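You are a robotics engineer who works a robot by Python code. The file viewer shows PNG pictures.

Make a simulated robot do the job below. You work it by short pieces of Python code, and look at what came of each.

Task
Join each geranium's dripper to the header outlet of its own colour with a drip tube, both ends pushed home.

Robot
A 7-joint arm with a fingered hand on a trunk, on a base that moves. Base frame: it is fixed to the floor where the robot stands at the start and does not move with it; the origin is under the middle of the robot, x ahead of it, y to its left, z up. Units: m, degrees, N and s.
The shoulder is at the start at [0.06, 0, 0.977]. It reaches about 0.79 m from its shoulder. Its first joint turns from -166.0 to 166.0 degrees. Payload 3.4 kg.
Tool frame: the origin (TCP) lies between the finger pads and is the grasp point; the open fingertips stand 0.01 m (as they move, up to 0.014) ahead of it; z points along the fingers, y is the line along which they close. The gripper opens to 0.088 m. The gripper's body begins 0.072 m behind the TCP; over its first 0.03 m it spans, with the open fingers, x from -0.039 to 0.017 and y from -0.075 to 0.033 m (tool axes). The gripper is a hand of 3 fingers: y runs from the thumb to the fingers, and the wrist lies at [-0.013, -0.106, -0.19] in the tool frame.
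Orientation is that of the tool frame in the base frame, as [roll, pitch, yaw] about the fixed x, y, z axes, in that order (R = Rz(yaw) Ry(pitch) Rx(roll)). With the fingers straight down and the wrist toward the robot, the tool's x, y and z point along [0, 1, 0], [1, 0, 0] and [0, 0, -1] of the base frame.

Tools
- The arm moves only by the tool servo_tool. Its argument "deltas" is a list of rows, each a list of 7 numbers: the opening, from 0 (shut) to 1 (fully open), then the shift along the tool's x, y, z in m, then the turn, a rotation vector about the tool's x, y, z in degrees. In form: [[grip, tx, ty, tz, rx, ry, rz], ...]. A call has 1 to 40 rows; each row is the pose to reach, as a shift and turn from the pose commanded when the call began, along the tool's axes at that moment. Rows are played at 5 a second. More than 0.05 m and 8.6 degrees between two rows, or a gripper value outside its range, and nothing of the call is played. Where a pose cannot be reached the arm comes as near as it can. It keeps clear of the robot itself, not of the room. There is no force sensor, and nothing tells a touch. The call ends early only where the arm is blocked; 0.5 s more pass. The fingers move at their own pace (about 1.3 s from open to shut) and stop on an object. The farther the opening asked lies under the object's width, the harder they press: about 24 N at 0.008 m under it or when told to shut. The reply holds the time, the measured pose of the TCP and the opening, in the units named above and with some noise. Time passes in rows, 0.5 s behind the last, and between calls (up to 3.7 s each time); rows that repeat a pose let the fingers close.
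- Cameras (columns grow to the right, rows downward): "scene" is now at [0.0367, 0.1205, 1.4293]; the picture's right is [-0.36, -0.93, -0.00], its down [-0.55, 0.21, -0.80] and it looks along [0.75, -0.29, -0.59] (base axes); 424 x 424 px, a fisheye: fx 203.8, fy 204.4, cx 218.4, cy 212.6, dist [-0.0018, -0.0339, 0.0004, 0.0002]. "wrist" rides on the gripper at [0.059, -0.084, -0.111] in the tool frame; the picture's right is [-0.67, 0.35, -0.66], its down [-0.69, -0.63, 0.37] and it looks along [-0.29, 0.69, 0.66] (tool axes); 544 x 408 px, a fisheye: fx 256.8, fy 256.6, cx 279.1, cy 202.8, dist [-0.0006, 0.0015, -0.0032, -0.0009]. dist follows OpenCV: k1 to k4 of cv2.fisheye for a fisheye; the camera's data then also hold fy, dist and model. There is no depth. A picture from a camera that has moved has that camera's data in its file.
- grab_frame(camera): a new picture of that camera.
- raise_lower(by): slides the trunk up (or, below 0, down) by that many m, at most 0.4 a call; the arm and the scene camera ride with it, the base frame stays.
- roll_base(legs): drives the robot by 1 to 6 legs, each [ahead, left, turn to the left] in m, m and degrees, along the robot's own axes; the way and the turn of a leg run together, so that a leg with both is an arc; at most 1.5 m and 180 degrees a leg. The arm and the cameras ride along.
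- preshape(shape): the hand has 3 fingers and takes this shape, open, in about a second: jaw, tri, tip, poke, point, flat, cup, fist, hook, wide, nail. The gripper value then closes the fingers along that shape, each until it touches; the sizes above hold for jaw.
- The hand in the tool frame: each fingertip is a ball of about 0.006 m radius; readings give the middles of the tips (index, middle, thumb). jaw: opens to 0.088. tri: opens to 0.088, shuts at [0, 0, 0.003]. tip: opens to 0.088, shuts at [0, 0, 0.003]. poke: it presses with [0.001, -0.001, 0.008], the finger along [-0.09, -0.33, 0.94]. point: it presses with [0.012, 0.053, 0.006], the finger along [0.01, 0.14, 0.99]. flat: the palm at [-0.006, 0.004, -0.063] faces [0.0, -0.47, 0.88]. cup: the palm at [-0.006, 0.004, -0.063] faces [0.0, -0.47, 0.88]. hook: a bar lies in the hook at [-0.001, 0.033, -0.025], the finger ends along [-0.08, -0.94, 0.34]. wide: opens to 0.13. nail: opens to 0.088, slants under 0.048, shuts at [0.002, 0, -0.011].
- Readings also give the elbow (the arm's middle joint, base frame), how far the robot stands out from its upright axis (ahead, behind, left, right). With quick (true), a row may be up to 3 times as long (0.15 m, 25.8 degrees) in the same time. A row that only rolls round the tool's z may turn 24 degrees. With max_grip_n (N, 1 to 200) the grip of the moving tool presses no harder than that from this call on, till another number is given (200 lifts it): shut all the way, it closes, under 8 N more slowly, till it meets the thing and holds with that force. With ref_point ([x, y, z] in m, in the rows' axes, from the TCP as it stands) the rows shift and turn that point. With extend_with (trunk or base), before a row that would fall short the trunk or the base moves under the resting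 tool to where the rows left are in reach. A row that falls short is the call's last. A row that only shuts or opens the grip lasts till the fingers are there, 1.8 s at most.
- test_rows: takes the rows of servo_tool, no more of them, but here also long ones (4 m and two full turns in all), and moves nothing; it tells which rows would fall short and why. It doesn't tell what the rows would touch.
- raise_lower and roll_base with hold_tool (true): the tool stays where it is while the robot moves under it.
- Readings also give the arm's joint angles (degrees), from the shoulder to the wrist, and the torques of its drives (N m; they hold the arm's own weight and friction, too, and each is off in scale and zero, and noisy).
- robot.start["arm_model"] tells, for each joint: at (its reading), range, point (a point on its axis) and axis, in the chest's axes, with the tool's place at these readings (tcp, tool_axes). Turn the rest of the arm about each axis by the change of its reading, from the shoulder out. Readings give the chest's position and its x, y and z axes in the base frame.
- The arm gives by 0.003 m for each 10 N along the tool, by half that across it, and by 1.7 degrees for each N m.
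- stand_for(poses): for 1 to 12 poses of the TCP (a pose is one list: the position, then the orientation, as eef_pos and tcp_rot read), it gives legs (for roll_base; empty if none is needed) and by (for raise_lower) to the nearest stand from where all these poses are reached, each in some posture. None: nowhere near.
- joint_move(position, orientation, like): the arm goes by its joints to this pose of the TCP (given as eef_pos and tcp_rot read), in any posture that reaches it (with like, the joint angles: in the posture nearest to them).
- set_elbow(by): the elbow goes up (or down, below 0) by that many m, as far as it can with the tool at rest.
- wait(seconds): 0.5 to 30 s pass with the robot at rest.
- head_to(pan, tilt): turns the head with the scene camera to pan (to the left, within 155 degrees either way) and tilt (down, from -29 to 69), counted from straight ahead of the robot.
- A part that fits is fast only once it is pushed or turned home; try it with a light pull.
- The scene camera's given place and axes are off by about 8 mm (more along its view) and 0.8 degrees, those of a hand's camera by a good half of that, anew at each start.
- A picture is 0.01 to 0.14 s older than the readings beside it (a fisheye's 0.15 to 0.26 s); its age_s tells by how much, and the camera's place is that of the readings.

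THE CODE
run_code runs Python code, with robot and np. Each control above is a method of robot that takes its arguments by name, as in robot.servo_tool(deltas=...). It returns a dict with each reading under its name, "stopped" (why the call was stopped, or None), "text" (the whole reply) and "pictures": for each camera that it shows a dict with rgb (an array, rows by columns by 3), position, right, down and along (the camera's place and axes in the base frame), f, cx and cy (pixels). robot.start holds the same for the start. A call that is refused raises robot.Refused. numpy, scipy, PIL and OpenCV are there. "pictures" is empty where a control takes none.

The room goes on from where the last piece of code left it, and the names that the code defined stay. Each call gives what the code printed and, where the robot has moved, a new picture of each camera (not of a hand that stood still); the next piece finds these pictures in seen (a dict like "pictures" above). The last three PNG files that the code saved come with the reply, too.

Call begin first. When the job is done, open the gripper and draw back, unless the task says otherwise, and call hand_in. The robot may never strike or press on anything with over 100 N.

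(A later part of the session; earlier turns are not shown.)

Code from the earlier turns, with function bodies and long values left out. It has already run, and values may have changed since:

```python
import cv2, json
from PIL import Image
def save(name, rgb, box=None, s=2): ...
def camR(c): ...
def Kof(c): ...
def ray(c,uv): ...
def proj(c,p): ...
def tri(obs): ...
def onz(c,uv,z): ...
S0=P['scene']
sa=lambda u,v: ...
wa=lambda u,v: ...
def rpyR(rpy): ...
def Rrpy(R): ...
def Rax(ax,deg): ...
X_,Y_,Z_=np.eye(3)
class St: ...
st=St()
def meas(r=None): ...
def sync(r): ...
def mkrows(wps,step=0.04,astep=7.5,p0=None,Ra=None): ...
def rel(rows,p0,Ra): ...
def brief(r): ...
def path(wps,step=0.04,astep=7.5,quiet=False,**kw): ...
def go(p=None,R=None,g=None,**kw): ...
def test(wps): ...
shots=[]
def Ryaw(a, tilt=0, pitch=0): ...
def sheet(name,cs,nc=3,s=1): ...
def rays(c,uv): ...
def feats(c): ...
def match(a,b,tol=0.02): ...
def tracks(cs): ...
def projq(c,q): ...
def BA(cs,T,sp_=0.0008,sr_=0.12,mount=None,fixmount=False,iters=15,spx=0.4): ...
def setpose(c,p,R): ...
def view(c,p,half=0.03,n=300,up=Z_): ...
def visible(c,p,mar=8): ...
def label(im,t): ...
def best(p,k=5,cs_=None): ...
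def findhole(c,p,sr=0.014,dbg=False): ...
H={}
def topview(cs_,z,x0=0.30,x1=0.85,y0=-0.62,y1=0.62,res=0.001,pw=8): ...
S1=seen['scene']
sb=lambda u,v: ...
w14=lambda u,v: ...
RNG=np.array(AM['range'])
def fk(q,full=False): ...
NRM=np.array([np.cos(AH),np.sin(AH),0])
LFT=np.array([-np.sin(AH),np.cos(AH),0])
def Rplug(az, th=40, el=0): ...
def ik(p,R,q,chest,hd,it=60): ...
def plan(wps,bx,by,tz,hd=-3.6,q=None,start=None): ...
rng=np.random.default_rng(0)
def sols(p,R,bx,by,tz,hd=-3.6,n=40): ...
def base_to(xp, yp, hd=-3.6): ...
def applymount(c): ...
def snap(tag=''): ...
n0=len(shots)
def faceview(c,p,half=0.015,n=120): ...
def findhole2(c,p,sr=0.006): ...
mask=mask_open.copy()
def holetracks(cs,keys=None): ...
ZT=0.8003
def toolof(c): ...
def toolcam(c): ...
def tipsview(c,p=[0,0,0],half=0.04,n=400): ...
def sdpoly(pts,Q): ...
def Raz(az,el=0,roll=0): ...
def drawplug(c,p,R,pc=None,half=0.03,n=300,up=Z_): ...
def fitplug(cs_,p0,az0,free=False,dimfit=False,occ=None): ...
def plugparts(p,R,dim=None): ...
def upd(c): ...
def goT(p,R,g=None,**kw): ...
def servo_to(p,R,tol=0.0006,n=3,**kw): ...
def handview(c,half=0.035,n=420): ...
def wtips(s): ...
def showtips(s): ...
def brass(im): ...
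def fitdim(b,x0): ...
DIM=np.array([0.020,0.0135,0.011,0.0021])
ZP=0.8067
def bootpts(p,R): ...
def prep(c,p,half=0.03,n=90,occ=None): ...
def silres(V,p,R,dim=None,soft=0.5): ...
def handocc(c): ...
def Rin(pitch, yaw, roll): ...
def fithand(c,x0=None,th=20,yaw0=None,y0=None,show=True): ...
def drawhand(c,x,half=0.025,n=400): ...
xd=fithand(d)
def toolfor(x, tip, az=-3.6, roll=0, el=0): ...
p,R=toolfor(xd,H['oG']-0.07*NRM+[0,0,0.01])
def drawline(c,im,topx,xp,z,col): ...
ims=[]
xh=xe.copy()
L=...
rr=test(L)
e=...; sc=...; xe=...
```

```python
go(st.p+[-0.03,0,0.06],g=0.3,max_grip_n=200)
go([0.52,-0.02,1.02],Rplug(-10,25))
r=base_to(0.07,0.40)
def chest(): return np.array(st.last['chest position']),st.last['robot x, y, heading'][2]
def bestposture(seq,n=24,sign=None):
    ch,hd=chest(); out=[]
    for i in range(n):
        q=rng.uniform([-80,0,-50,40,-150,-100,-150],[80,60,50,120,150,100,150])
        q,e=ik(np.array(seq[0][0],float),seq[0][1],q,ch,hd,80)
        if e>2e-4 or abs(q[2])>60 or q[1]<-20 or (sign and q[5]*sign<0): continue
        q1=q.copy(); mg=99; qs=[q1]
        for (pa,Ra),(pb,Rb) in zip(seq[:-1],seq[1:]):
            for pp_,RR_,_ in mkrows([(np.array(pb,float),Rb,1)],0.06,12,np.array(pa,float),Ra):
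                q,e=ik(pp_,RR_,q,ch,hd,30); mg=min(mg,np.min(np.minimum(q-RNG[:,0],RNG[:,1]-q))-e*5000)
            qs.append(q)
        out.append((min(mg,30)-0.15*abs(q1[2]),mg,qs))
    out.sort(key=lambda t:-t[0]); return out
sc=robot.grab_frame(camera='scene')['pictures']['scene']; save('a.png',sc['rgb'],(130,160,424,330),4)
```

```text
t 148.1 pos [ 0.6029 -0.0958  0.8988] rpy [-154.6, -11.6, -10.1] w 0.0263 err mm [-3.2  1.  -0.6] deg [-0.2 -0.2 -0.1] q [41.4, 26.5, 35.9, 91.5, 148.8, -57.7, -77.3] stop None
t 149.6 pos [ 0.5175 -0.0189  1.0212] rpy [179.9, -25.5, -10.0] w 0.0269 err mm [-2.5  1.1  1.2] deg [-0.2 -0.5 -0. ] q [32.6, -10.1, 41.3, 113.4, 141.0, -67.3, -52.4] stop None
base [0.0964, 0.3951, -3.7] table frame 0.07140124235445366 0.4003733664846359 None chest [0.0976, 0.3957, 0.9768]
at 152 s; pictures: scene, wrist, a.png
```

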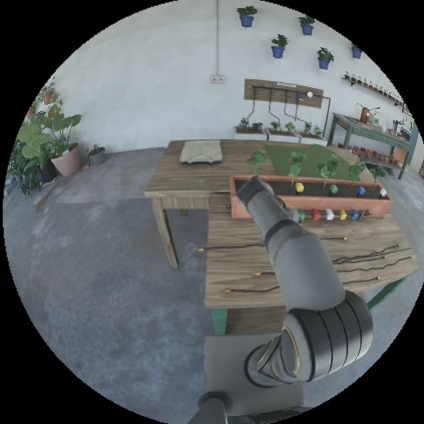

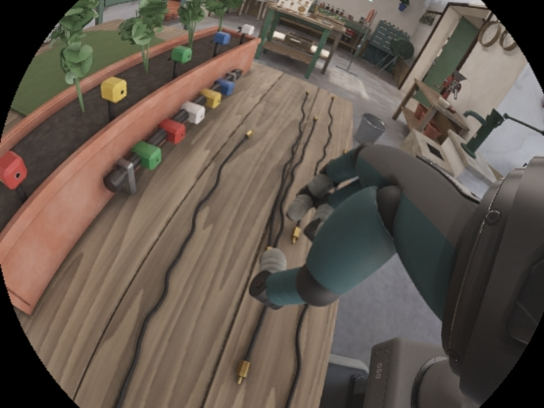

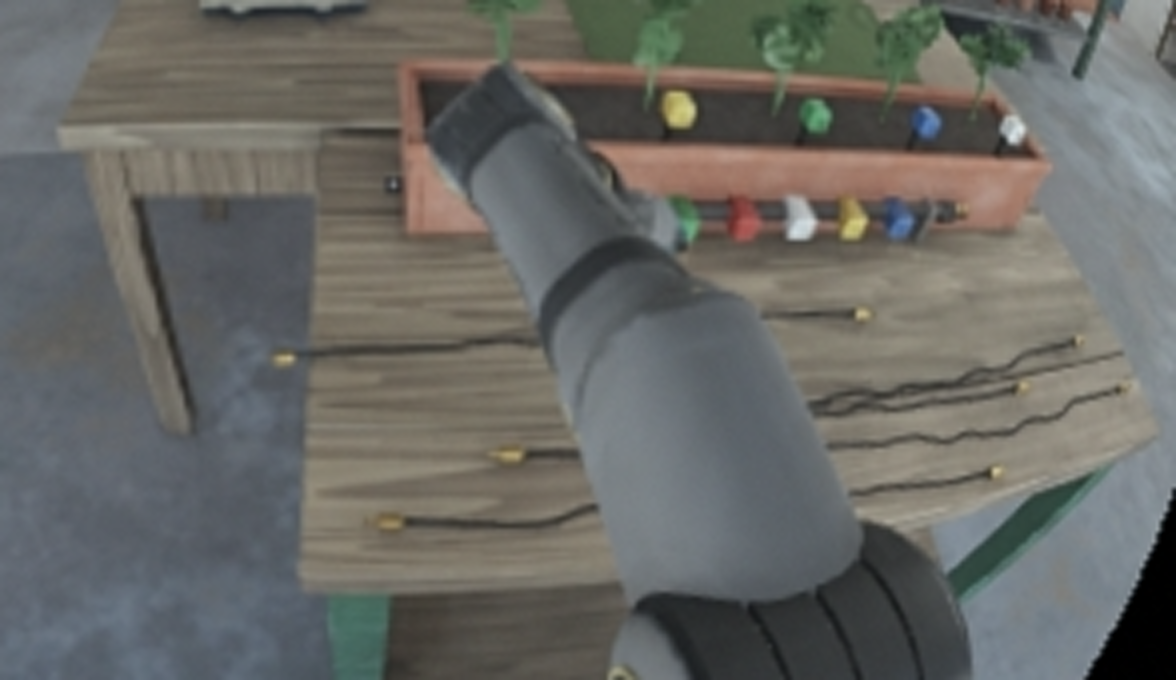

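```python
r=robot.raise_lower(by=0.10); sync(r)
p1L=onz(sc,(130+283.5/4-.5,160+358.5/4-.5),0.803); print(p1L)
pA=np.array([0.52,0.45,1.05]); RA=Rplug(60,25)
seq=[(pA,RA),(p1L+[0,0,0.0],Rplug(90,30)),([0.6,0.4,0.9],Rplug(45,25)),toolfor(xh,H['dR']+0.011*NRM)]
o=bestposture(seq)
for s,mg,qs in o[:3]: print(round(s),round(mg),np.round(qs))
```

```text
[0.6294 0.5891 0.803 ]
at 154 s; pictures: scene, wrist
```

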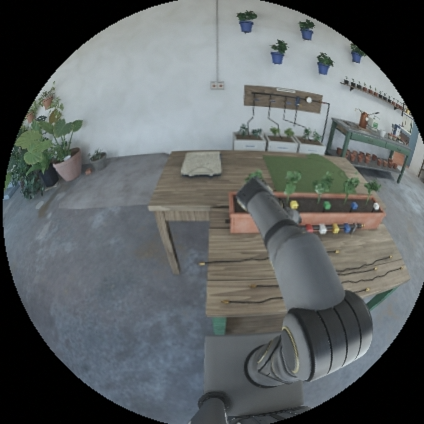

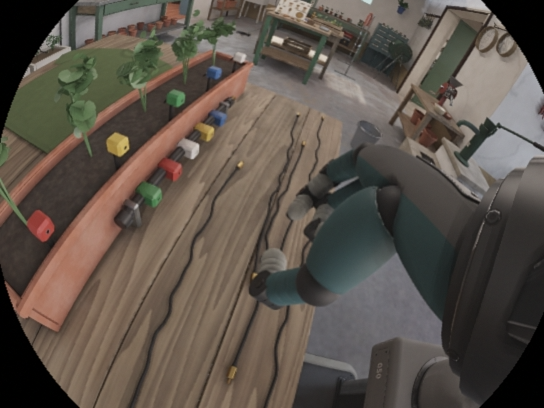

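```python
pA=np.array([0.57,0.47,1.02]); RA=Rplug(40,20)
seq=[(pA,RA),(p1L+[0,0,0.0],Rplug(90,30)),([0.6,0.4,0.9],Rplug(45,25)),toolfor(xh,H['dR']+0.011*NRM)]
print(chest(),seq[-1])
o=bestposture(seq,30)
for s,mg,qs in o[:2]+[t for t in o if t[2][0][5]<0][:1]: print(round(s),round(mg),np.round(qs))
```

```text
(array([0.0977, 0.3954, 1.0758]), -3.7) (array([0.7789, 0.3299, 0.9599]), array([[ 0.9712, -0.0802,  0.2242],
       [-0.0781, -0.9968, -0.018 ],
       [ 0.225 ,  0.    , -0.9744]]))
-18 -18 [[ -22.   -1.    3.  125.  -52.   38.  115.]
 [  19.   59.   42.  108. -164.   18.  163.]
 [  25.   21.   34.  131. -120.   25.  166.]
 [  -7.   79.   25.    9.  -64.   89.  105.]]
-18 -18 [[-25.  -1.  -1. 125. 128. -38. -65.]
 [ 11.  53.  32. 108.  -2. -17.  10.]
 [ -4.  18.   3. 131.  53. -18.  -0.]
 [ -8.  79.   2.   9. 139. -87. -76.]]
-18 -18 [[-25.  -1.  -1. 125. 128. -38. -65.]
 [ 11.  53.  32. 108.  -2. -17.  10.]
 [ -4.  18.   3. 131.  53. -18.  -0.]
 [ -8.  79.   2.   9. 139. -87. -76.]]
at 154 s; pictures: none, as the robot has not moved
```

```python
def jmove(p,R,like):
    r=robot.joint_move(position=[float(a) for a in p],orientation=Rrpy(R).tolist(),like=[float(a) for a in like]); sync(r); st.p=np.array(p,float); st.R=R; st.dp=np.zeros(3); st.dR=np.eye(3); brief(r); return r
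go([0.53,0.42,1.08],Rplug(10,20))
jmove([0.53,0.47,1.08],Rplug(40,20),[-22,-1,3,125,-52,38,115])
r=robot.raise_lower(by=-0.08); sync(r)
L=[(p1L+[0.0,-0.04,0.06],Rplug(90,20)),(p1L+[0.04,-0.03,0.06],Rplug(110,20)),(p1L+[-0.02,-0.04,0.05],Rplug(70,20)),(p1L,Rplug(90,30))]
rr=test(L); n1=len(shots)
if 'every row' in rr['text']:
    for p,R in L[:3]: go(p,R,0.3); snap()
    sheet('a.png',[view(c,p1L,0.05,400)[0] for c in shots[n1:]],3)
```

```text
t 155.4 pos [0.5315 0.4193 1.0808] rpy [-179.9, -19.9, 10.0] w 0.0269 err mm [ 1.5 -0.7  0.8] deg [0.1 0.1 0. ] q [23.9, -10.0, 46.5, 118.8, 142.6, -61.7, -57.5] stop None
t 159.1 pos [0.5304 0.4708 1.0801] rpy [-179.7, -20.1, 39.9] w 0.0269 err mm [0.4 0.8 0.1] deg [0.3 0.1 0. ] q [-20.7, -14.4, 5.9, 126.1, -40.6, 46.4, 103.2] stop None
every row is in reach
fingertips at the last pose, as now bent (base frame): [[0.648, 0.584, 0.812], [0.626, 0.563, 0.833], [0.609, 0.584, 0.812]]
t 162.6 pos [0.6273 0.5504 0.8631] rpy [-179.9, -19.4, 90.1] w 0.0269 err mm [-2.1  1.3  0.1] deg [-0.6  0.1  0.1] q [8.6, 23.4, 28.1, 112.8, -15.4, 6.3, 31.3] stop None
t 164.9 pos [0.6673 0.5597 0.8605] rpy [-180.0, -19.9, 109.8] w 0.0269 err mm [-2.1  0.6 -2.5] deg [-0.1 -0.  -0.2] q [27.0, 45.5, 51.9, 93.9, -20.2, 21.3, 4.4] stop None
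t 167.1 pos [0.6073 0.5504 0.8521] rpy [179.7, -19.7, 70.2] w 0.0269 err mm [-2.1  1.3 -0.9] deg [-0.4 -0.2  0.1] q [-57.9, 21.8, -36.7, 120.0, -10.8, 2.5, 61.6] stop None
at 168 s; pictures: scene, wrist, a.png
```

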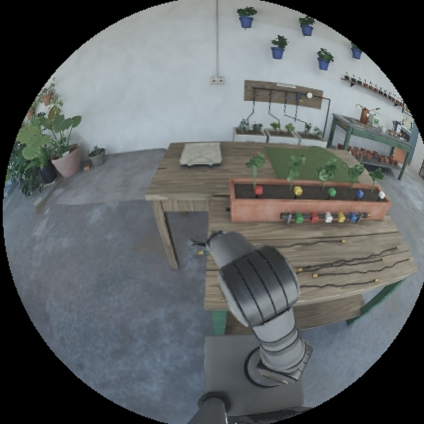

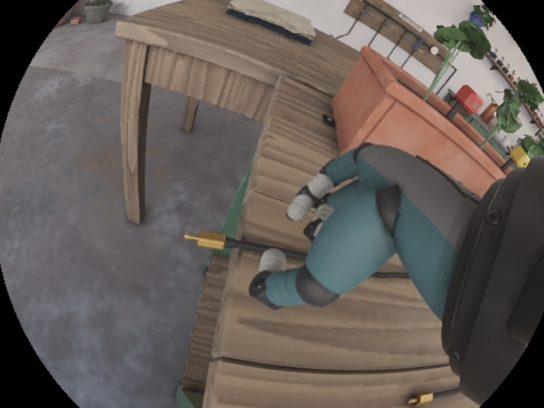

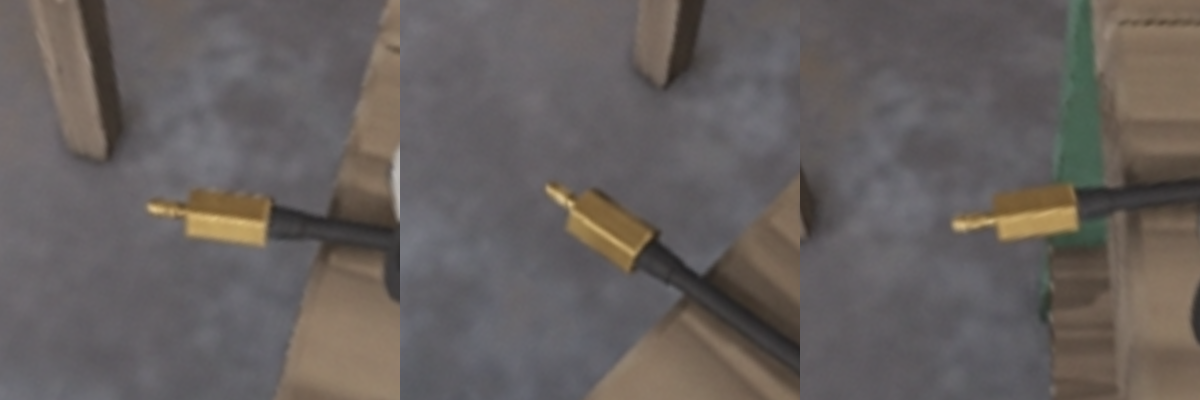

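```python
x=fitplug(shots[n1:],p1L,85,True); print(x)
pp=x[:3]/1e3; az=x[3]; ax=Raz(*x[3:5])[:,0]
PN=np.array([0.0022,0,-0.0113])
Rg=Rplug(az,25,x[4]); pg=pp-Rg@PN
go(pg+[0,0,0.03],Rg,0.27); upd(snap())
c=servo_to(pg,Rg,n=3,step=0.01); showtips(c)
go(g=0.0,max_grip_n=5); a=snap('grip'); showtips(a); xa=fithand(a,th=25,yaw0=0)
go(st.p+[0,0,0.025],step=0.008); b=snap('lift'); showtips(b); xb=fithand(b,xa,yaw0=0)
sheet('a.png',[tipsview(c,[0,0,-0.01],half=0.03),drawhand(a,xa),drawhand(b,xb)],3)
```

```text
[625.7446 579.8514 802.9495  85.6755 -18.7008   0.      20.      13.5     11.       2.1   ]
t 168.7 pos [0.6256 0.5808 0.8184] rpy [179.8, -6.1, 85.8] w 0.023 err mm [-0.1  1.9 -3.1] deg [-0.2 -0.2  0.1] q [-48.3, 31.0, -23.7, 107.7, -16.8, 8.9, 50.1] stop None
  servo err [-1.1  0.7  0.6] [-0.22  0.3  -0.31] read [-2.   2.5 -0.2]
  servo err [-0.2 -1.6 -0. ] [ 0.25 -0.21  0.18] read [-0.8 -0.3 -0.5]
  servo err [-0.   0.9 -0.7] [-0.31  0.19  0.04] read [-0.3  0.3 -1.9]
servo w 0.023 tool [[2.9, 18.7, -10.3], [0.7, -18.6, -11.4]] world [[644.5, 580.3, 801.3], [607.1, 580.7, 802.3]]
t 174.1 pos [0.6254 0.5792 0.7896] rpy [-179.6, -6.0, 85.7] w 0.0095 err mm [-1.8 -0.9 -3. ] deg [-0.5  0.2  0.1] q [-48.0, 35.6, -23.5, 107.0, -16.0, 5.6, 50.9] stop None
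grip w 0.0063 tool [[2.5, 8.3, -9.8], [2.2, -12.7, -11.8]] world [[634.1, 580.7, 800.8], [613.1, 581.7, 802.8]]
inhand c [ 1.  -2.4 -8.1] pitch,yaw,roll [21.6  0.2 44.8] tip [20.5 -2.3 -0.3] mid [  2.4  -2.2 -10.8] cost 13.0
t 176.1 pos [0.6257 0.5795 0.8155] rpy [-179.7, -6.0, 85.7] w 0.0063 err mm [-1.5 -0.6 -2.1] deg [-0.5  0.1  0.1] q [-47.2, 31.5, -22.7, 107.3, -16.4, 9.0, 49.3] stop None
lift w 0.0063 tool [[3.4, 7.0, -10.1], [1.9, -13.1, -12.5]] world [[632.5, 580.0, 825.9], [612.3, 579.7, 828.3]]
inhand c [ 1.6 -3.2 -9.1] pitch,yaw,roll [14.9  0.4 49.9] tip [21.9 -3.  -3.7] mid [  2.6  -3.1 -11.3] cost 17.0
at 177 s; pictures: scene, wrist, a.png
```

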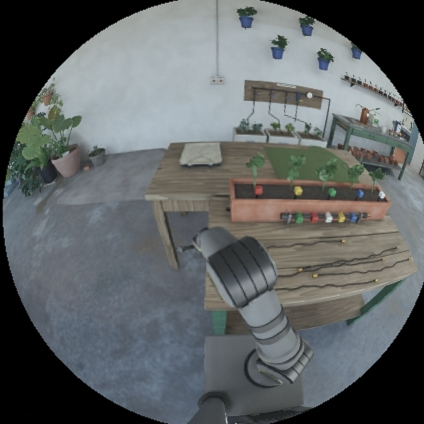

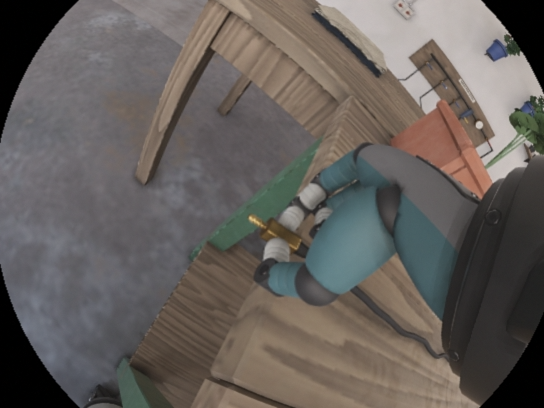

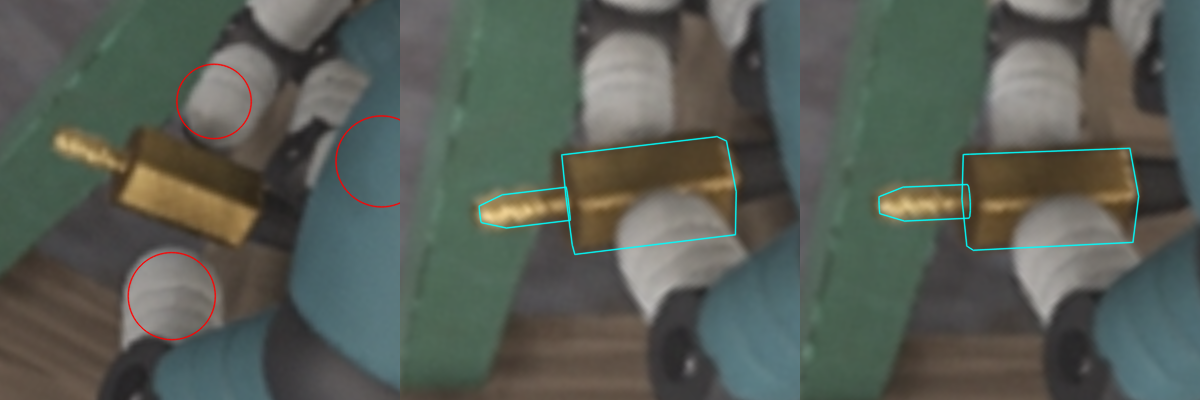

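```python
ims=[]
def mon(tag,x0=None):
    global xh
    s=snap(tag); print(tag,'t',st.last['t'],'w',s['w'],'d',round(np.linalg.norm(s['tips'][0]-s['tips'][2])*1e3,1),end=' '); 
    xh=fithand(s,xh if x0 is None else x0,yaw0=0); ims.append(label(drawhand(s,xh,n=300),tag)); return s
go(st.p+[-0.01,-0.11,0.01],Rplug(az,15),step=0.02,astep=3); mon('moved',xb)
for i in range(3): robot.wait(seconds=10); mon('wait')
sheet('a.png',ims,4)
```

```text
t 183.2 pos [0.6147 0.47   0.8261] rpy [179.8, -14.6, 85.8] w 0.006 err mm [-2.5 -0.1 -1.5] deg [-0.4 -0.2  0.1] q [11.4, 22.6, 21.0, 120.0, -20.6, -0.1, 31.5] stop None
moved t 183.7 w 0.006 d 20.3 inhand c [ 2.2 -3.3 -9.1] pitch,yaw,roll [10.8  0.  48.9] tip [22.8 -3.3 -5.1] mid [  2.6  -3.1 -11.3] cost 8.6
wait t 194.2 w 0.0059 d 20.0 inhand c [ 1.5 -3.  -8.5] pitch,yaw,roll [12.3  0.1 44.3] tip [22.1 -3.  -4.1] mid [  3.   -3.  -10.6] cost 20.7
wait t 204.7 w 0.0059 d 20.6 inhand c [ 2.4 -3.4 -9.3] pitch,yaw,roll [ 9.2  0.1 49. ] tip [23.1 -3.3 -5.9] mid [  2.9  -3.2 -11. ] cost 12.8
wait t 215.2 w 0.0059 d 20.6 inhand c [ 2.4 -3.4 -9.2] pitch,yaw,roll [ 8.6  0.1 48.9] tip [23.1 -3.3 -6. ] mid [  2.9  -3.2 -11. ] cost 12.6
at 215 s; pictures: scene, wrist, a.png
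```

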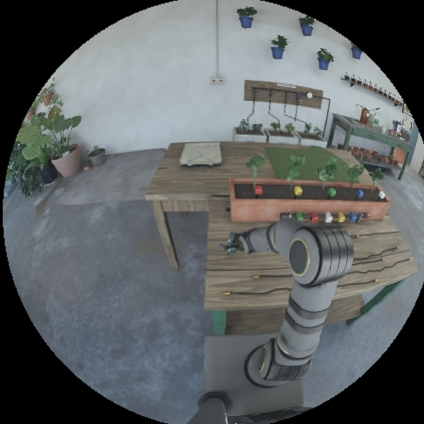

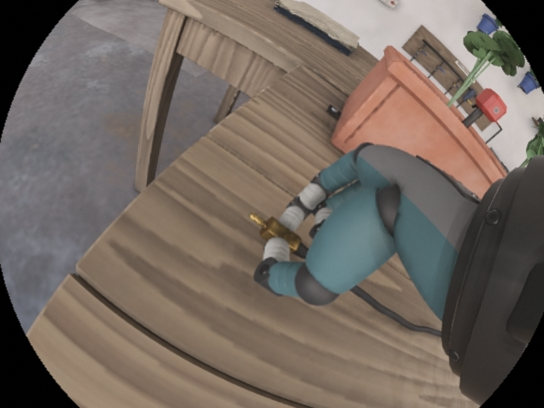

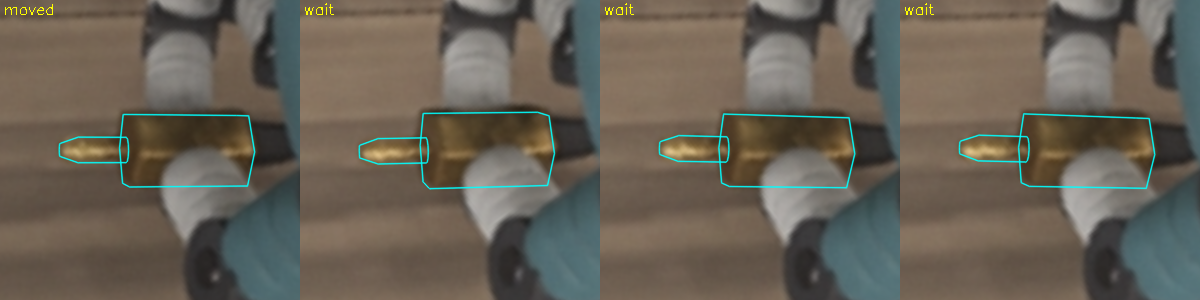

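```python
ims=[]
go(st.p+[0,0,-0.02],Rplug(az,10),step=0.01); mon('low')
for F in (8,12,12,18,18):
    path([(st.p,st.R,0.0)]*2,max_grip_n=F,quiet=True); robot.wait(seconds=5); s=mon(f'{F}N'); print('    ',(s['tips'][[0,2]]*1e3).round(1).tolist())
    if s['w']<0.002: break
sheet('a.png',ims,3)
```

```text
t 216.1 pos [0.6141 0.4713 0.807 ] rpy [179.8, -9.9, 85.9] w 0.0059 err mm [-3.1  1.2 -0.6] deg [-0.1 -0.2  0.2] q [-8.7, 24.1, 1.8, 119.4, -18.0, -1.8, 32.3] stop None
low t 216.6 w 0.0059 d 20.6 inhand c [ 2.3 -3.4 -9.3] pitch,yaw,roll [ 9.8  0.1 48.4] tip [23.  -3.3 -5.7] mid [  2.9  -3.2 -11. ] cost 11.5
8N t 222.8 w 0.0044 d 20.5 inhand c [ 2.3 -3.2 -8.9] pitch,yaw,roll [10.5  0.1 48.2] tip [22.9 -3.2 -5. ] mid [  2.9  -3.2 -10.2] cost 27.3
     [[3.4, 7.0, -10.1], [2.5, -13.5, -10.4]]
12N t 228.8 w 0.0048 d 19.3 inhand c [ 2.6 -2.2 -8.3] pitch,yaw,roll [10.   0.  48.1] tip [23.3 -2.2 -4.6] mid [  3.3  -2.3 -10. ] cost 17.7
     [[3.8, 7.4, -9.9], [2.7, -11.9, -10.0]]
12N t 235.0 w 0.0051 d 18.4 inhand c [ 3.7 -2.8 -9.3] pitch,yaw,roll [-1.6  0.2 44.6] tip [24.7 -2.7 -9.9] mid [  4.4  -2.6 -11.2] cost 17.1
     [[3.4, 6.5, -10.9], [5.5, -11.8, -11.6]]
18N t 241.3 w 0.0043 d 19.1 inhand c [ 2.2 -2.5 -9.5] pitch,yaw,roll [ 8.1  0.1 48. ] tip [23.  -2.4 -6.5] mid [  2.2  -2.2 -11.2] cost 8.0
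     [[2.9, 7.2, -9.8], [1.6, -11.6, -12.7]]
18N t 247.3 w 0.0043 d 19.1 inhand c [ 2.2 -2.5 -9.5] pitch,yaw,roll [ 8.1  0.1 47.6] tip [23.  -2.4 -6.5] mid [  2.2  -2.2 -11.2] cost 8.7
     [[2.9, 7.2, -9.8], [1.6, -11.6, -12.7]]
at 247 s; pictures: scene, wrist, a.png
```

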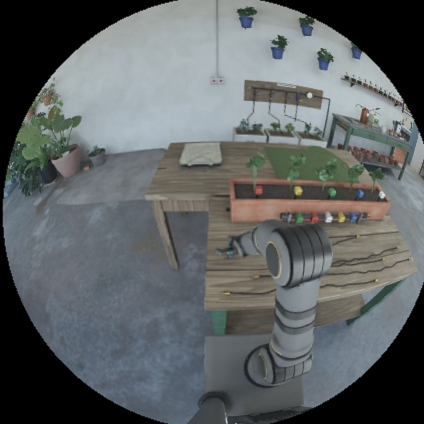

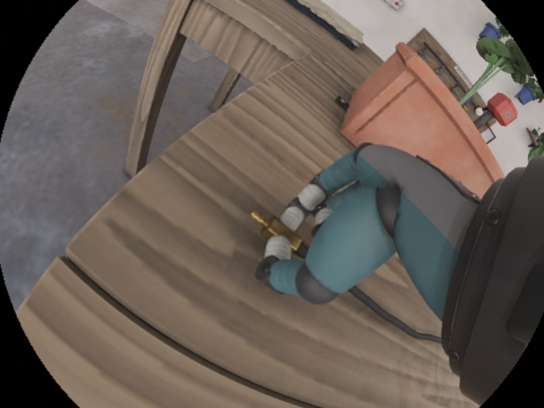

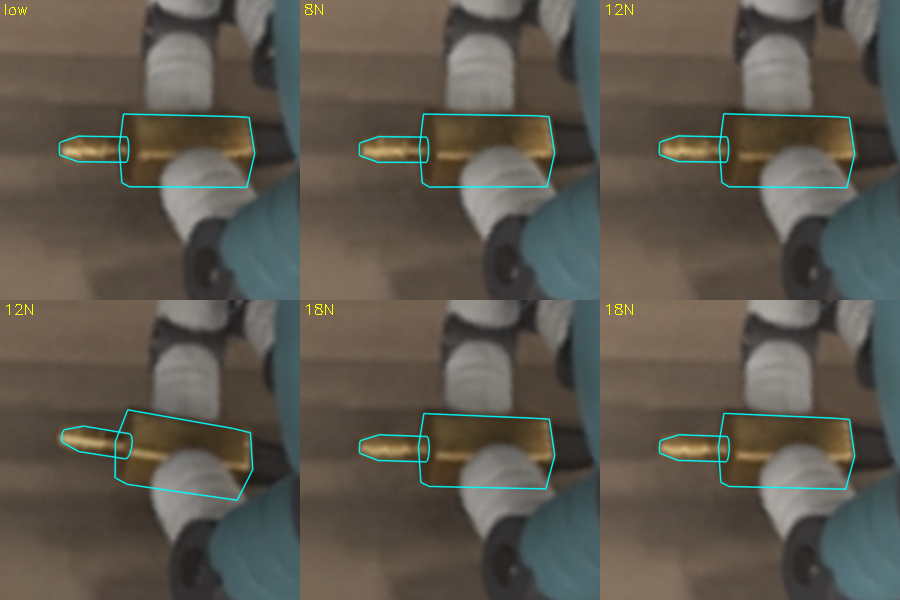

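```python
path([(st.p,st.R,0.0)]*2,max_grip_n=7,quiet=True); s=mon('7N')
sc=robot.grab_frame(camera='scene')['pictures']['scene']
ims=[]
for c_,pc in ((sc,s['position']),(S0,shots[0]['position'])):
    im,topx,_=view(c_,pc,0.12,400); cv2.circle(im,(200,200),int(0.02*400/0.24),(255,255,0),1); ims.append(im)
# trunk front and shelf: draw candidate lines in the table frame
def lines(c_,pc,half,L,n=400):
    im,topx,_=view(c_,pc,half,n)
    for a,b,col in L:
        pts=np.linspace(a,b,20); cv2.polylines(im,[(topx(pts)*16).astype(np.int32)],False,col,1,cv2.LINE_AA,4)
    return im
TF=lambda x,y,z: x*NRM+y*LFT+z*Z_
sh=[(TF(0.37,-0.6,0.28),TF(0.37,0.6,0.28),(0,255,255)),(TF(0.354,-0.6,0.8),TF(0.354,0.6,0.8),(255,255,0))]
ims.append(lines(shots[0],TF(0.33,0,0.28),0.25,sh)); ims.append(lines(S1,TF(0.33,0,0.28),0.25,sh))
ims.append(lines(shots[-14] if False else shots[n1+2],TF(0.5,0.5,0.28),0.3,sh))
tr=[(TF(0.074+0.215,-0.1,0.69),TF(0.074+0.215,0.3,0.69),(0,255,255))]+sh[1:]
ims.append(lines(shots[36],TF(0.28,0.0,0.7),0.2,tr))
sheet('a.png',ims,3)
```

```text
7N t 248.7 w 0.0044 d 20.1 inhand c [ 2.1 -3.2 -8.4] pitch,yaw,roll [17.5 -0.1 47.5] tip [22.1 -3.3 -2.1] mid [  3.3  -3.3 -10. ] cost 22.8
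at 249 s; pictures: scene, wrist, a.png
```

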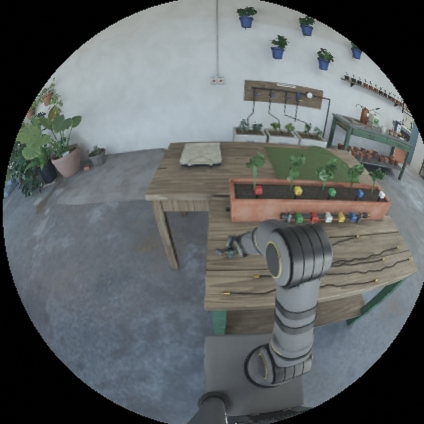

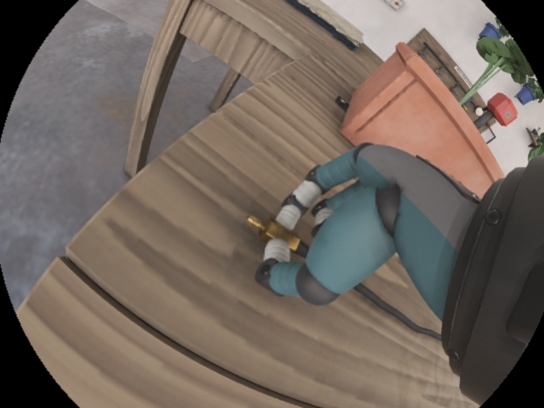

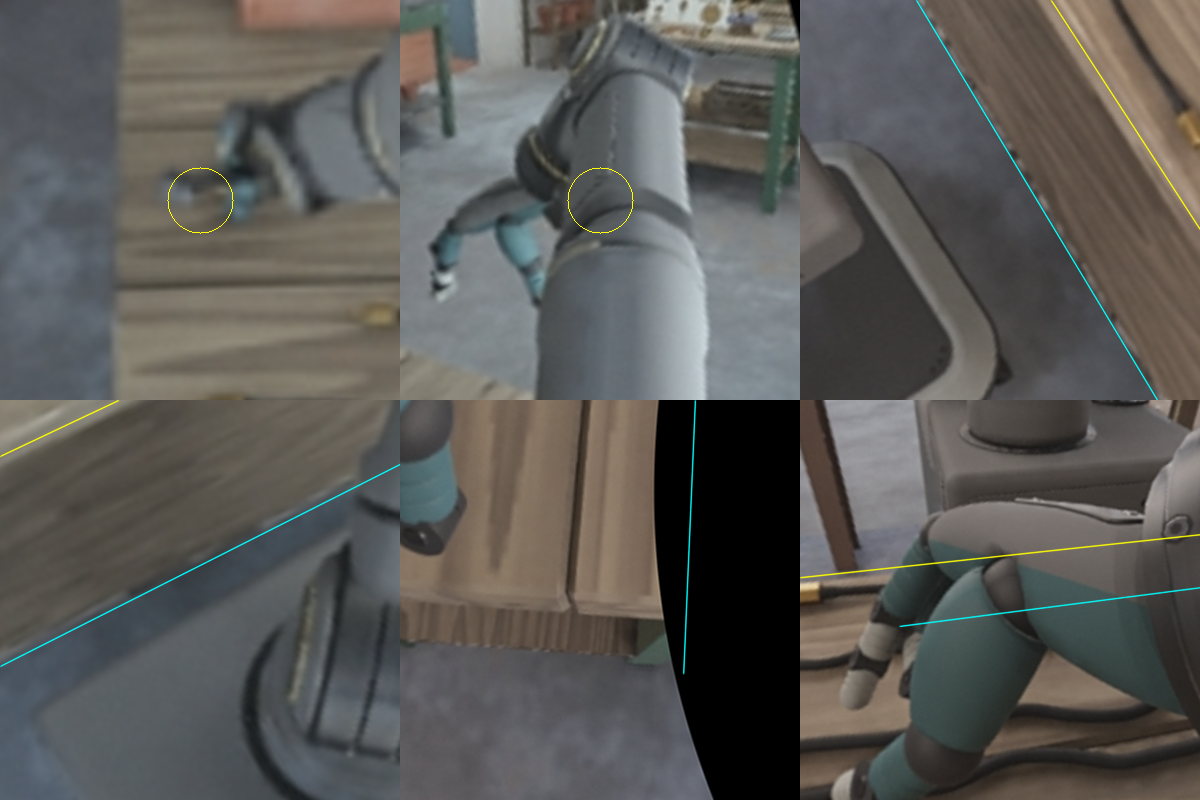

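```python
gx,gy,gz=np.meshgrid(np.arange(0.72,0.92,0.005),np.arange(-0.46,0.50,0.005),np.arange(1.0,1.2,0.005),indexing='ij')
G=gx[...,None]*NRM+gy[...,None]*LFT+gz[...,None]*Z_
hit=np.zeros(gx.shape);tot=np.zeros(gx.shape)
use=shots[:19]+shots[n0:n0+5]
for c_ in use:
    f=c_['rgb'].astype(int); gr=((f[...,1]-f[...,0]>6)&(f[...,1]-f[...,2]>8)).astype(np.uint8); gr=cv2.dilate(gr,np.ones((3,3)))
    uv=np.round(proj(c_,G)).astype(int); ok=(uv[...,0]>=0)&(uv[...,0]<544)&(uv[...,1]>=0)&(uv[...,1]<408)
    u=uv[...,0].clip(0,543);v=uv[...,1].clip(0,407); ok&=mask[v,u]>0
    tot+=ok; hit+=ok&(gr[v,u]>0)
occ=(tot>=4)&(hit>=0.92*tot)
for k in ('dR','dY','dG','dB','dW'):
    yk=H[k]@LFT; sel=occ&(np.abs(gy-yk)<0.09)
    print(k,round(yk,3),round(H[k]@NRM,4),'x',gx[sel].min().round(3),gx[sel].max().round(3),'y rel',(gy[sel].min()-yk).round(3),(gy[sel].max()-yk).round(3),'z',gz[sel].min().round(3),gz[sel].max().round(3))
Image.fromarray(cv2.resize(np.vstack([occ.any(2)[::-1,::-1],np.ones((1,gx.shape[1])),occ.any(0).T[::-1,::-1]]).astype(np.uint8)*255,None,fx=5,fy=5,interpolation=0)).save('a.png')
print({k:(round(H[k]@NRM,4),round(H[k]@LFT,4)) for k in H})
```

```text
dR 0.381 0.7664 x 0.72 0.92 y rel -0.016 0.029 z 1.025 1.07
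dY 0.201 0.7659 x 0.815 0.92 y rel -0.036 0.034 z 1.0 1.105
dG 0.022 0.766 x 0.805 0.92 y rel -0.047 0.043 z 1.0 1.075
dB -0.158 0.7664 x 0.725 0.92 y rel -0.047 0.053 z 1.0 1.09
dW -0.338 0.7668 x 0.815 0.92 y rel -0.052 0.033 z 1.0 1.07
{'oG': (np.float64(0.7159), np.float64(0.1816)), 'oR': (np.float64(0.7162), np.float64(0.1016)), 'oW': (np.float64(0.7164), np.float64(0.0216)), 'oY': (np.float64(0.7166), np.float64(-0.0583)), 'oB': (np.float64(0.7167), np.float64(-0.1384)), 'dR': (np.float64(0.7664), np.float64(0.3812)), 'dY': (np.float64(0.7659), np.float64(0.2015)), 'dG': (np.float64(0.766), np.float64(0.0217)), 'dB': (np.float64(0.7664), np.float64(-0.1582)), 'dW': (np.float64(0.7668), np.float64(-0.3383))}
at 249 s; pictures: a.png
```

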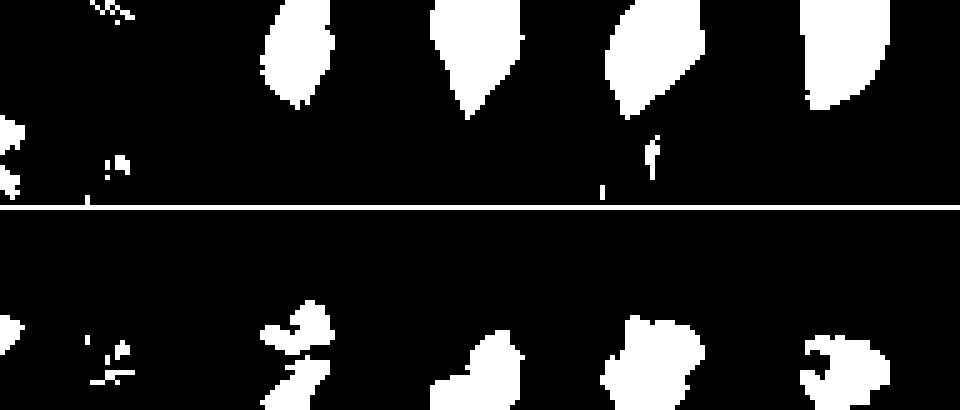

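```python
ims=[]
L=[([0.60,0.44,0.84],Rplug(60,8)),([0.60,0.40,0.86],Rplug(25,8)),([0.62,0.36,0.86],Rplug(-3.6,8))]
rr=test(L)
if 'every row' in rr['text']:
    for p,R in L:
        go(p,R,step=0.015,astep=4); s=mon('turn'); print('    ',(s['tips'][[0,2]]*1e3).round(1).tolist())
        assert s['w']>0.002
sheet('a.png',ims,3)
```

```text
every row is in reach
fingertips at the last pose, as now bent (base frame): [[0.621, 0.354, 0.871], [0.605, 0.363, 0.908], [0.62, 0.373, 0.871]]
t 250.6 pos [0.5984 0.4406 0.8393] rpy [179.8, -7.9, 59.9] w 0.0045 err mm [-1.6  0.6 -0.7] deg [-0.2 -0.1 -0.1] q [-63.9, 25.7, -53.4, 122.6, -3.7, 9.1, 52.1] stop None
turn t 251.1 w 0.0045 d 20.1 inhand c [ 2.7 -3.3 -8.4] pitch,yaw,roll [12.9 -0.1 41.8] tip [23.2 -3.3 -3.7] mid [  3.3  -3.3 -10. ] cost 17.6
     [[4.2, 6.7, -9.8], [2.4, -13.3, -10.2]]
t 253.4 pos [0.5981 0.3995 0.8594] rpy [179.5, -8.0, 25.1] w 0.0044 err mm [-1.9 -0.5 -0.6] deg [-0.4 -0.2  0. ] q [-73.5, 39.7, -67.4, 113.3, 2.1, 32.8, 79.8] stop None
turn t 254.1 w 0.0044 d 20.6 inhand c [ 3.9 -3.6 -9. ] pitch,yaw,roll [ 3.1  0.  44.8] tip [24.9 -3.6 -7.9] mid [  3.6  -3.6 -10.2] cost 15.9
     [[4.2, 6.7, -9.8], [3.1, -13.9, -10.6]]
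t 259.7 pos [0.6199 0.3598 0.8586] rpy [179.8, -7.9, -3.4] w 0.0046 err mm [-0.1 -0.2 -1.4] deg [-0.2  0.1  0.2] q [-59.9, 52.6, -65.4, 94.7, 10.3, 54.9, 94.7] stop None
turn t 260.4 w 0.0045 d 20.6 inhand c [ 4.4 -3.7 -8.9] pitch,yaw,roll [-10.3  -0.2  40.2] tip [ 25.   -3.8 -12.7] mid [ 3.6 -3.6 -9.5] cost 28.2
     [[4.2, 6.6, -8.5], [3.1, -13.9, -10.6]]
at 261 s; pictures: scene, wrist, a.png
```

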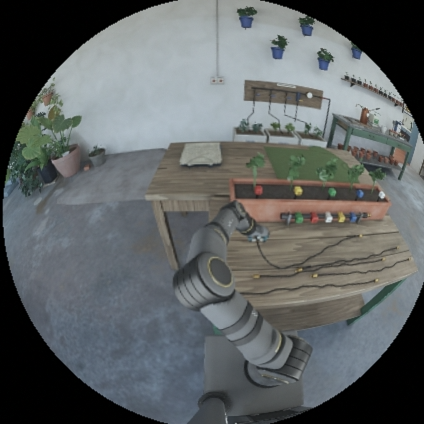

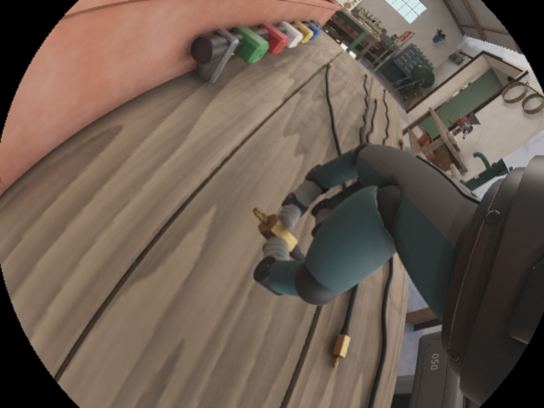

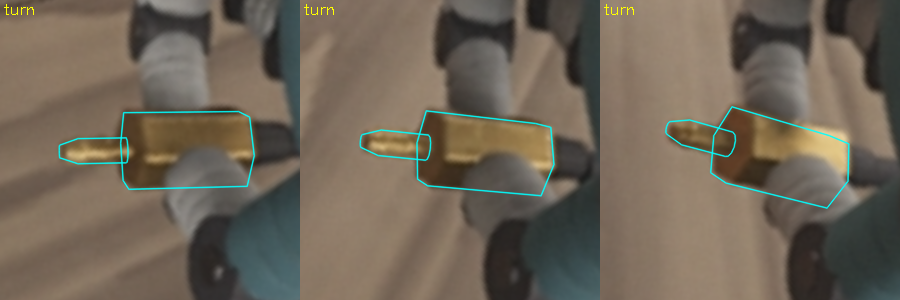

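```python
UPT=np.array([0.342,0,-0.94])
def enh(im):
    f=im.astype(np.float32); h,w=f.shape[:2]; hi=np.percentile(f[h//3:2*h//3,w//4:3*w//4],98)
    return (np.clip(f/hi,0,1)**0.8*255).astype(np.uint8)
def hv(c,n=330,half=0.021): return label(enh(view(toolcam(c),[0.008,-0.003,-0.009],half,n,UPT)[0]),f"{c['id']} {c['tag']}")
sel=[c for c in shots if c['tag'] in('grip','lift','12N','standoff','moved','low','18N','7N','turn') and c['id']>52 and c['w']>0.002]
print([(c['id'],c['tag']) for c in sel])
sheet('a.png',[hv(c) for c in sel][:20],5)
```

```text
[(61, 'grip'), (62, 'lift'), (63, 'lift'), (64, '12N'), (65, 'standoff'), (74, 'grip'), (75, 'lift'), (76, 'moved'), (80, 'low'), (82, '12N'), (83, '12N'), (84, '18N'), (85, '18N'), (86, '7N'), (87, 'turn'), (88, 'turn'), (89, 'turn')]
at 261 s; pictures: a.png
```

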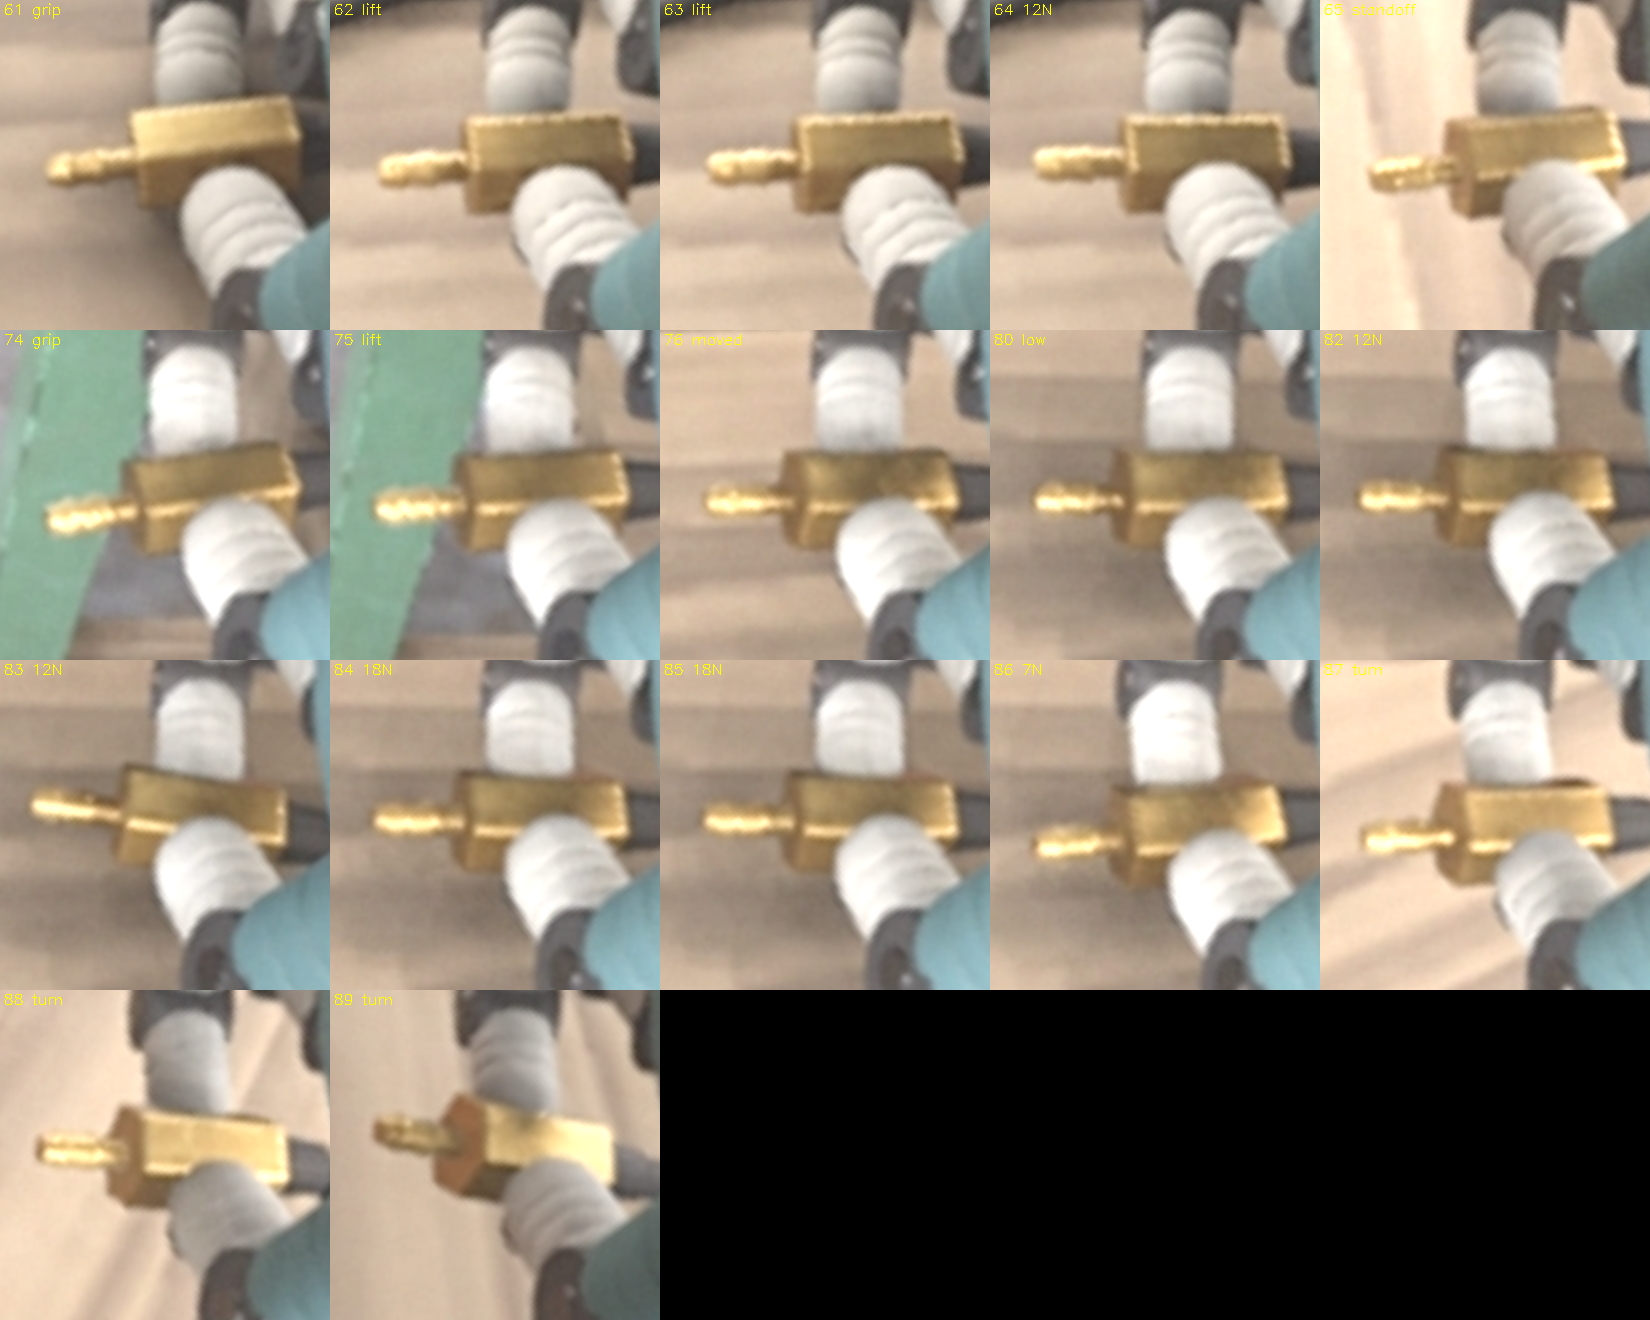

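```python
path([([0.61,0.37,0.83],Rplug(30,5),0.0),([0.62,0.38,0.805],Rplug(82,0),0.0),([0.62,0.38,0.7985],Rplug(82,0),0.0)],step=0.015,astep=5)
s=snap('laid'); showtips(s)
go(g=0.3,max_grip_n=200); go(st.p+[0,-0.03,0.05]); 
r=robot.preshape(shape='tri'); st.g=1.0; go(g=0.3); c2=snap(); showtips(c2)
sheet('a.png',[view(c2,[0.62,0.38,0.807],0.05,400)[0]],1)
```

```text
t 268.0 pos [0.6181 0.3792 0.799 ] rpy [179.7, 0.0, 82.0] w 0.0045 err mm [-1.9 -0.8  0.5] deg [-0.  -0.3  0. ] q [-13.1, 25.7, -12.2, 118.4, -17.7, -0.6, 26.1] stop None
laid w 0.0045 tool [[4.0, 7.0, -9.9], [3.1, -13.9, -10.6]] world [[626.5, 381.5, 809.2], [605.6, 383.6, 809.8]]
t 269.8 pos [0.6187 0.3805 0.798 ] rpy [179.7, 0.0, 82.0] w 0.0261 err mm [-1.3  0.5 -0.5] deg [-0.  -0.3  0. ] q [-13.3, 25.7, -12.3, 118.5, -17.6, -0.7, 26.1] stop None
t 270.8 pos [0.6177 0.3496 0.852 ] rpy [179.7, 0.1, 82.0] w 0.0259 err mm [-2.3 -0.4  3.5] deg [-0.1 -0.3  0. ] q [8.1, 17.5, 5.6, 117.4, -17.5, 8.2, 17.7] stop None
t 273.7 pos [0.6174 0.3493 0.8519] rpy [179.7, 0.0, 82.0] w 0.0272 err mm [-2.6 -0.7  3.4] deg [-0.  -0.3  0. ] q [8.2, 17.5, 5.7, 117.4, -17.4, 8.3, 17.6] stop None
 w 0.0268 tool [[6.4, 19.0, 4.0], [0.4, -18.9, 2.1]] world [[638.5, 352.5, 847.4], [600.1, 351.9, 849.1]]
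at 274 s; pictures: scene, wrist, a.png
```

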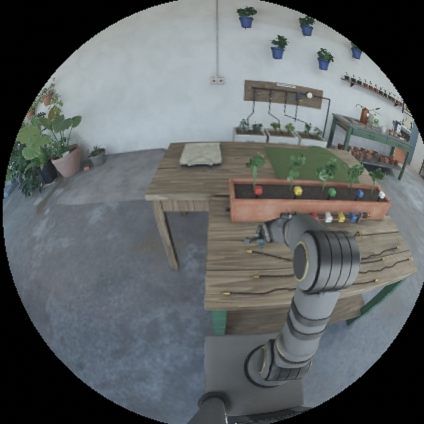

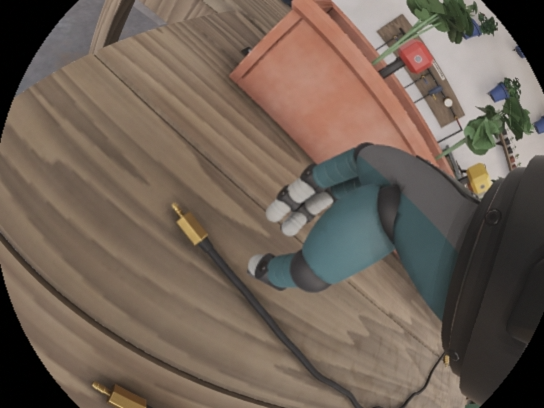

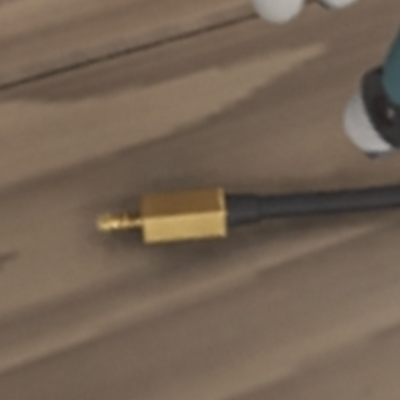

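```python
def showtips(s): print(s['tag'],'w',s['w'],'tool',(s['tips']*1e3).round(1).tolist(),'wz',((wtips(s)[:,2]-ZT)*1e3).round(1).tolist())
def locate(p0,az0,cs_=None):
    cs_=cs_ or [snap('look')]
    x=fitplug(cs_,np.r_[p0[:2],ZP],az0); print('plug',x[:4].round(1)); return x[:3]/1e3,x[3]
def descend(pp,az,th,pin,back=0.001,g=0.3,roll=0,zball=0.005):
    Rg=Rax(Raz(az)[:,0],roll)@Rplug(az,th); pg=pp-back*Raz(az)[:,0]-Rg@np.array(pin)
    go(pg+[0,0,0.025],Rg,g,quiet=True); upd(snap())
    servo_to(pg+[0,0,0.007],Rg,n=2,tol=0.0008); q0_=np.array(st.last['joint torques'])
    tgt=pg.copy(); tgt[2]+=ZT+zball-pp[2]
    goT(tgt,Rg,step=0.003,quiet=True); s=snap('down'); showtips(s); print('   lag',((toolof(s)[0]-tgt)*1e3).round(1),'dtorque',(np.array(st.last['joint torques'])-q0_).round(1))
    return s
def hv3(c,n=330,half=0.026): return label(enh(view(toolcam(c),[0.005,0,0.002],half,n,UPT)[0]),f"{c['id']} {c['tag']}")
pp,az=locate([0.612,0.385],72,[c2])
s0=descend(pp,az,0,[0,0,0.003])
go(g=0.0,max_grip_n=5,quiet=True); a=snap('grip'); showtips(a)
go(st.p+[0,0,0.025],step=0.008,quiet=True); b=snap('lift'); showtips(b)
robot.wait(seconds=5); c=snap('wait'); showtips(c)
sheet('a.png',[hv3(s) for s in (s0,a,b,c)],4)
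```

```text
plug [617.6 385.9 806.7  71.6]
  servo err [ 1.1  1.4 -0.6] [ 0.18 -0.14 -0.07] read [ 1.2  1.9 -0.4]
  servo err [ 1.9  0.9 -0.5] [ 0.13 -0.05  0.01] read [ 0.7  0.7 -1.6]
down w 0.0253 tool [[6.8, 18.6, 3.0], [-6.5, 18.6, 3.4], [0.1, -18.7, 3.1]] wz [7.7, 7.3, 7.7]
   lag [-1.1 -1.5  2.7] dtorque [ 0.4  2.1  0.7  1.8 -0.   0.6 -0.1]
grip w 0.0096 tool [[6.4, 8.8, 2.3], [-6.5, 7.9, 3.3], [0.4, -15.0, 2.6]] wz [8.2, 7.3, 8.0]
lift w 0.0 tool [[7.5, 2.7, 2.2], [-7.0, 2.8, 2.7], [-0.2, -3.0, 2.7]] wz [29.8, 29.4, 29.3]
wait w 0.0 tool [[7.5, 2.7, 2.2], [-7.0, 2.8, 2.7], [-0.2, -3.0, 2.7]] wz [29.7, 29.3, 29.2]
at 289 s; pictures: scene, wrist, a.png
```

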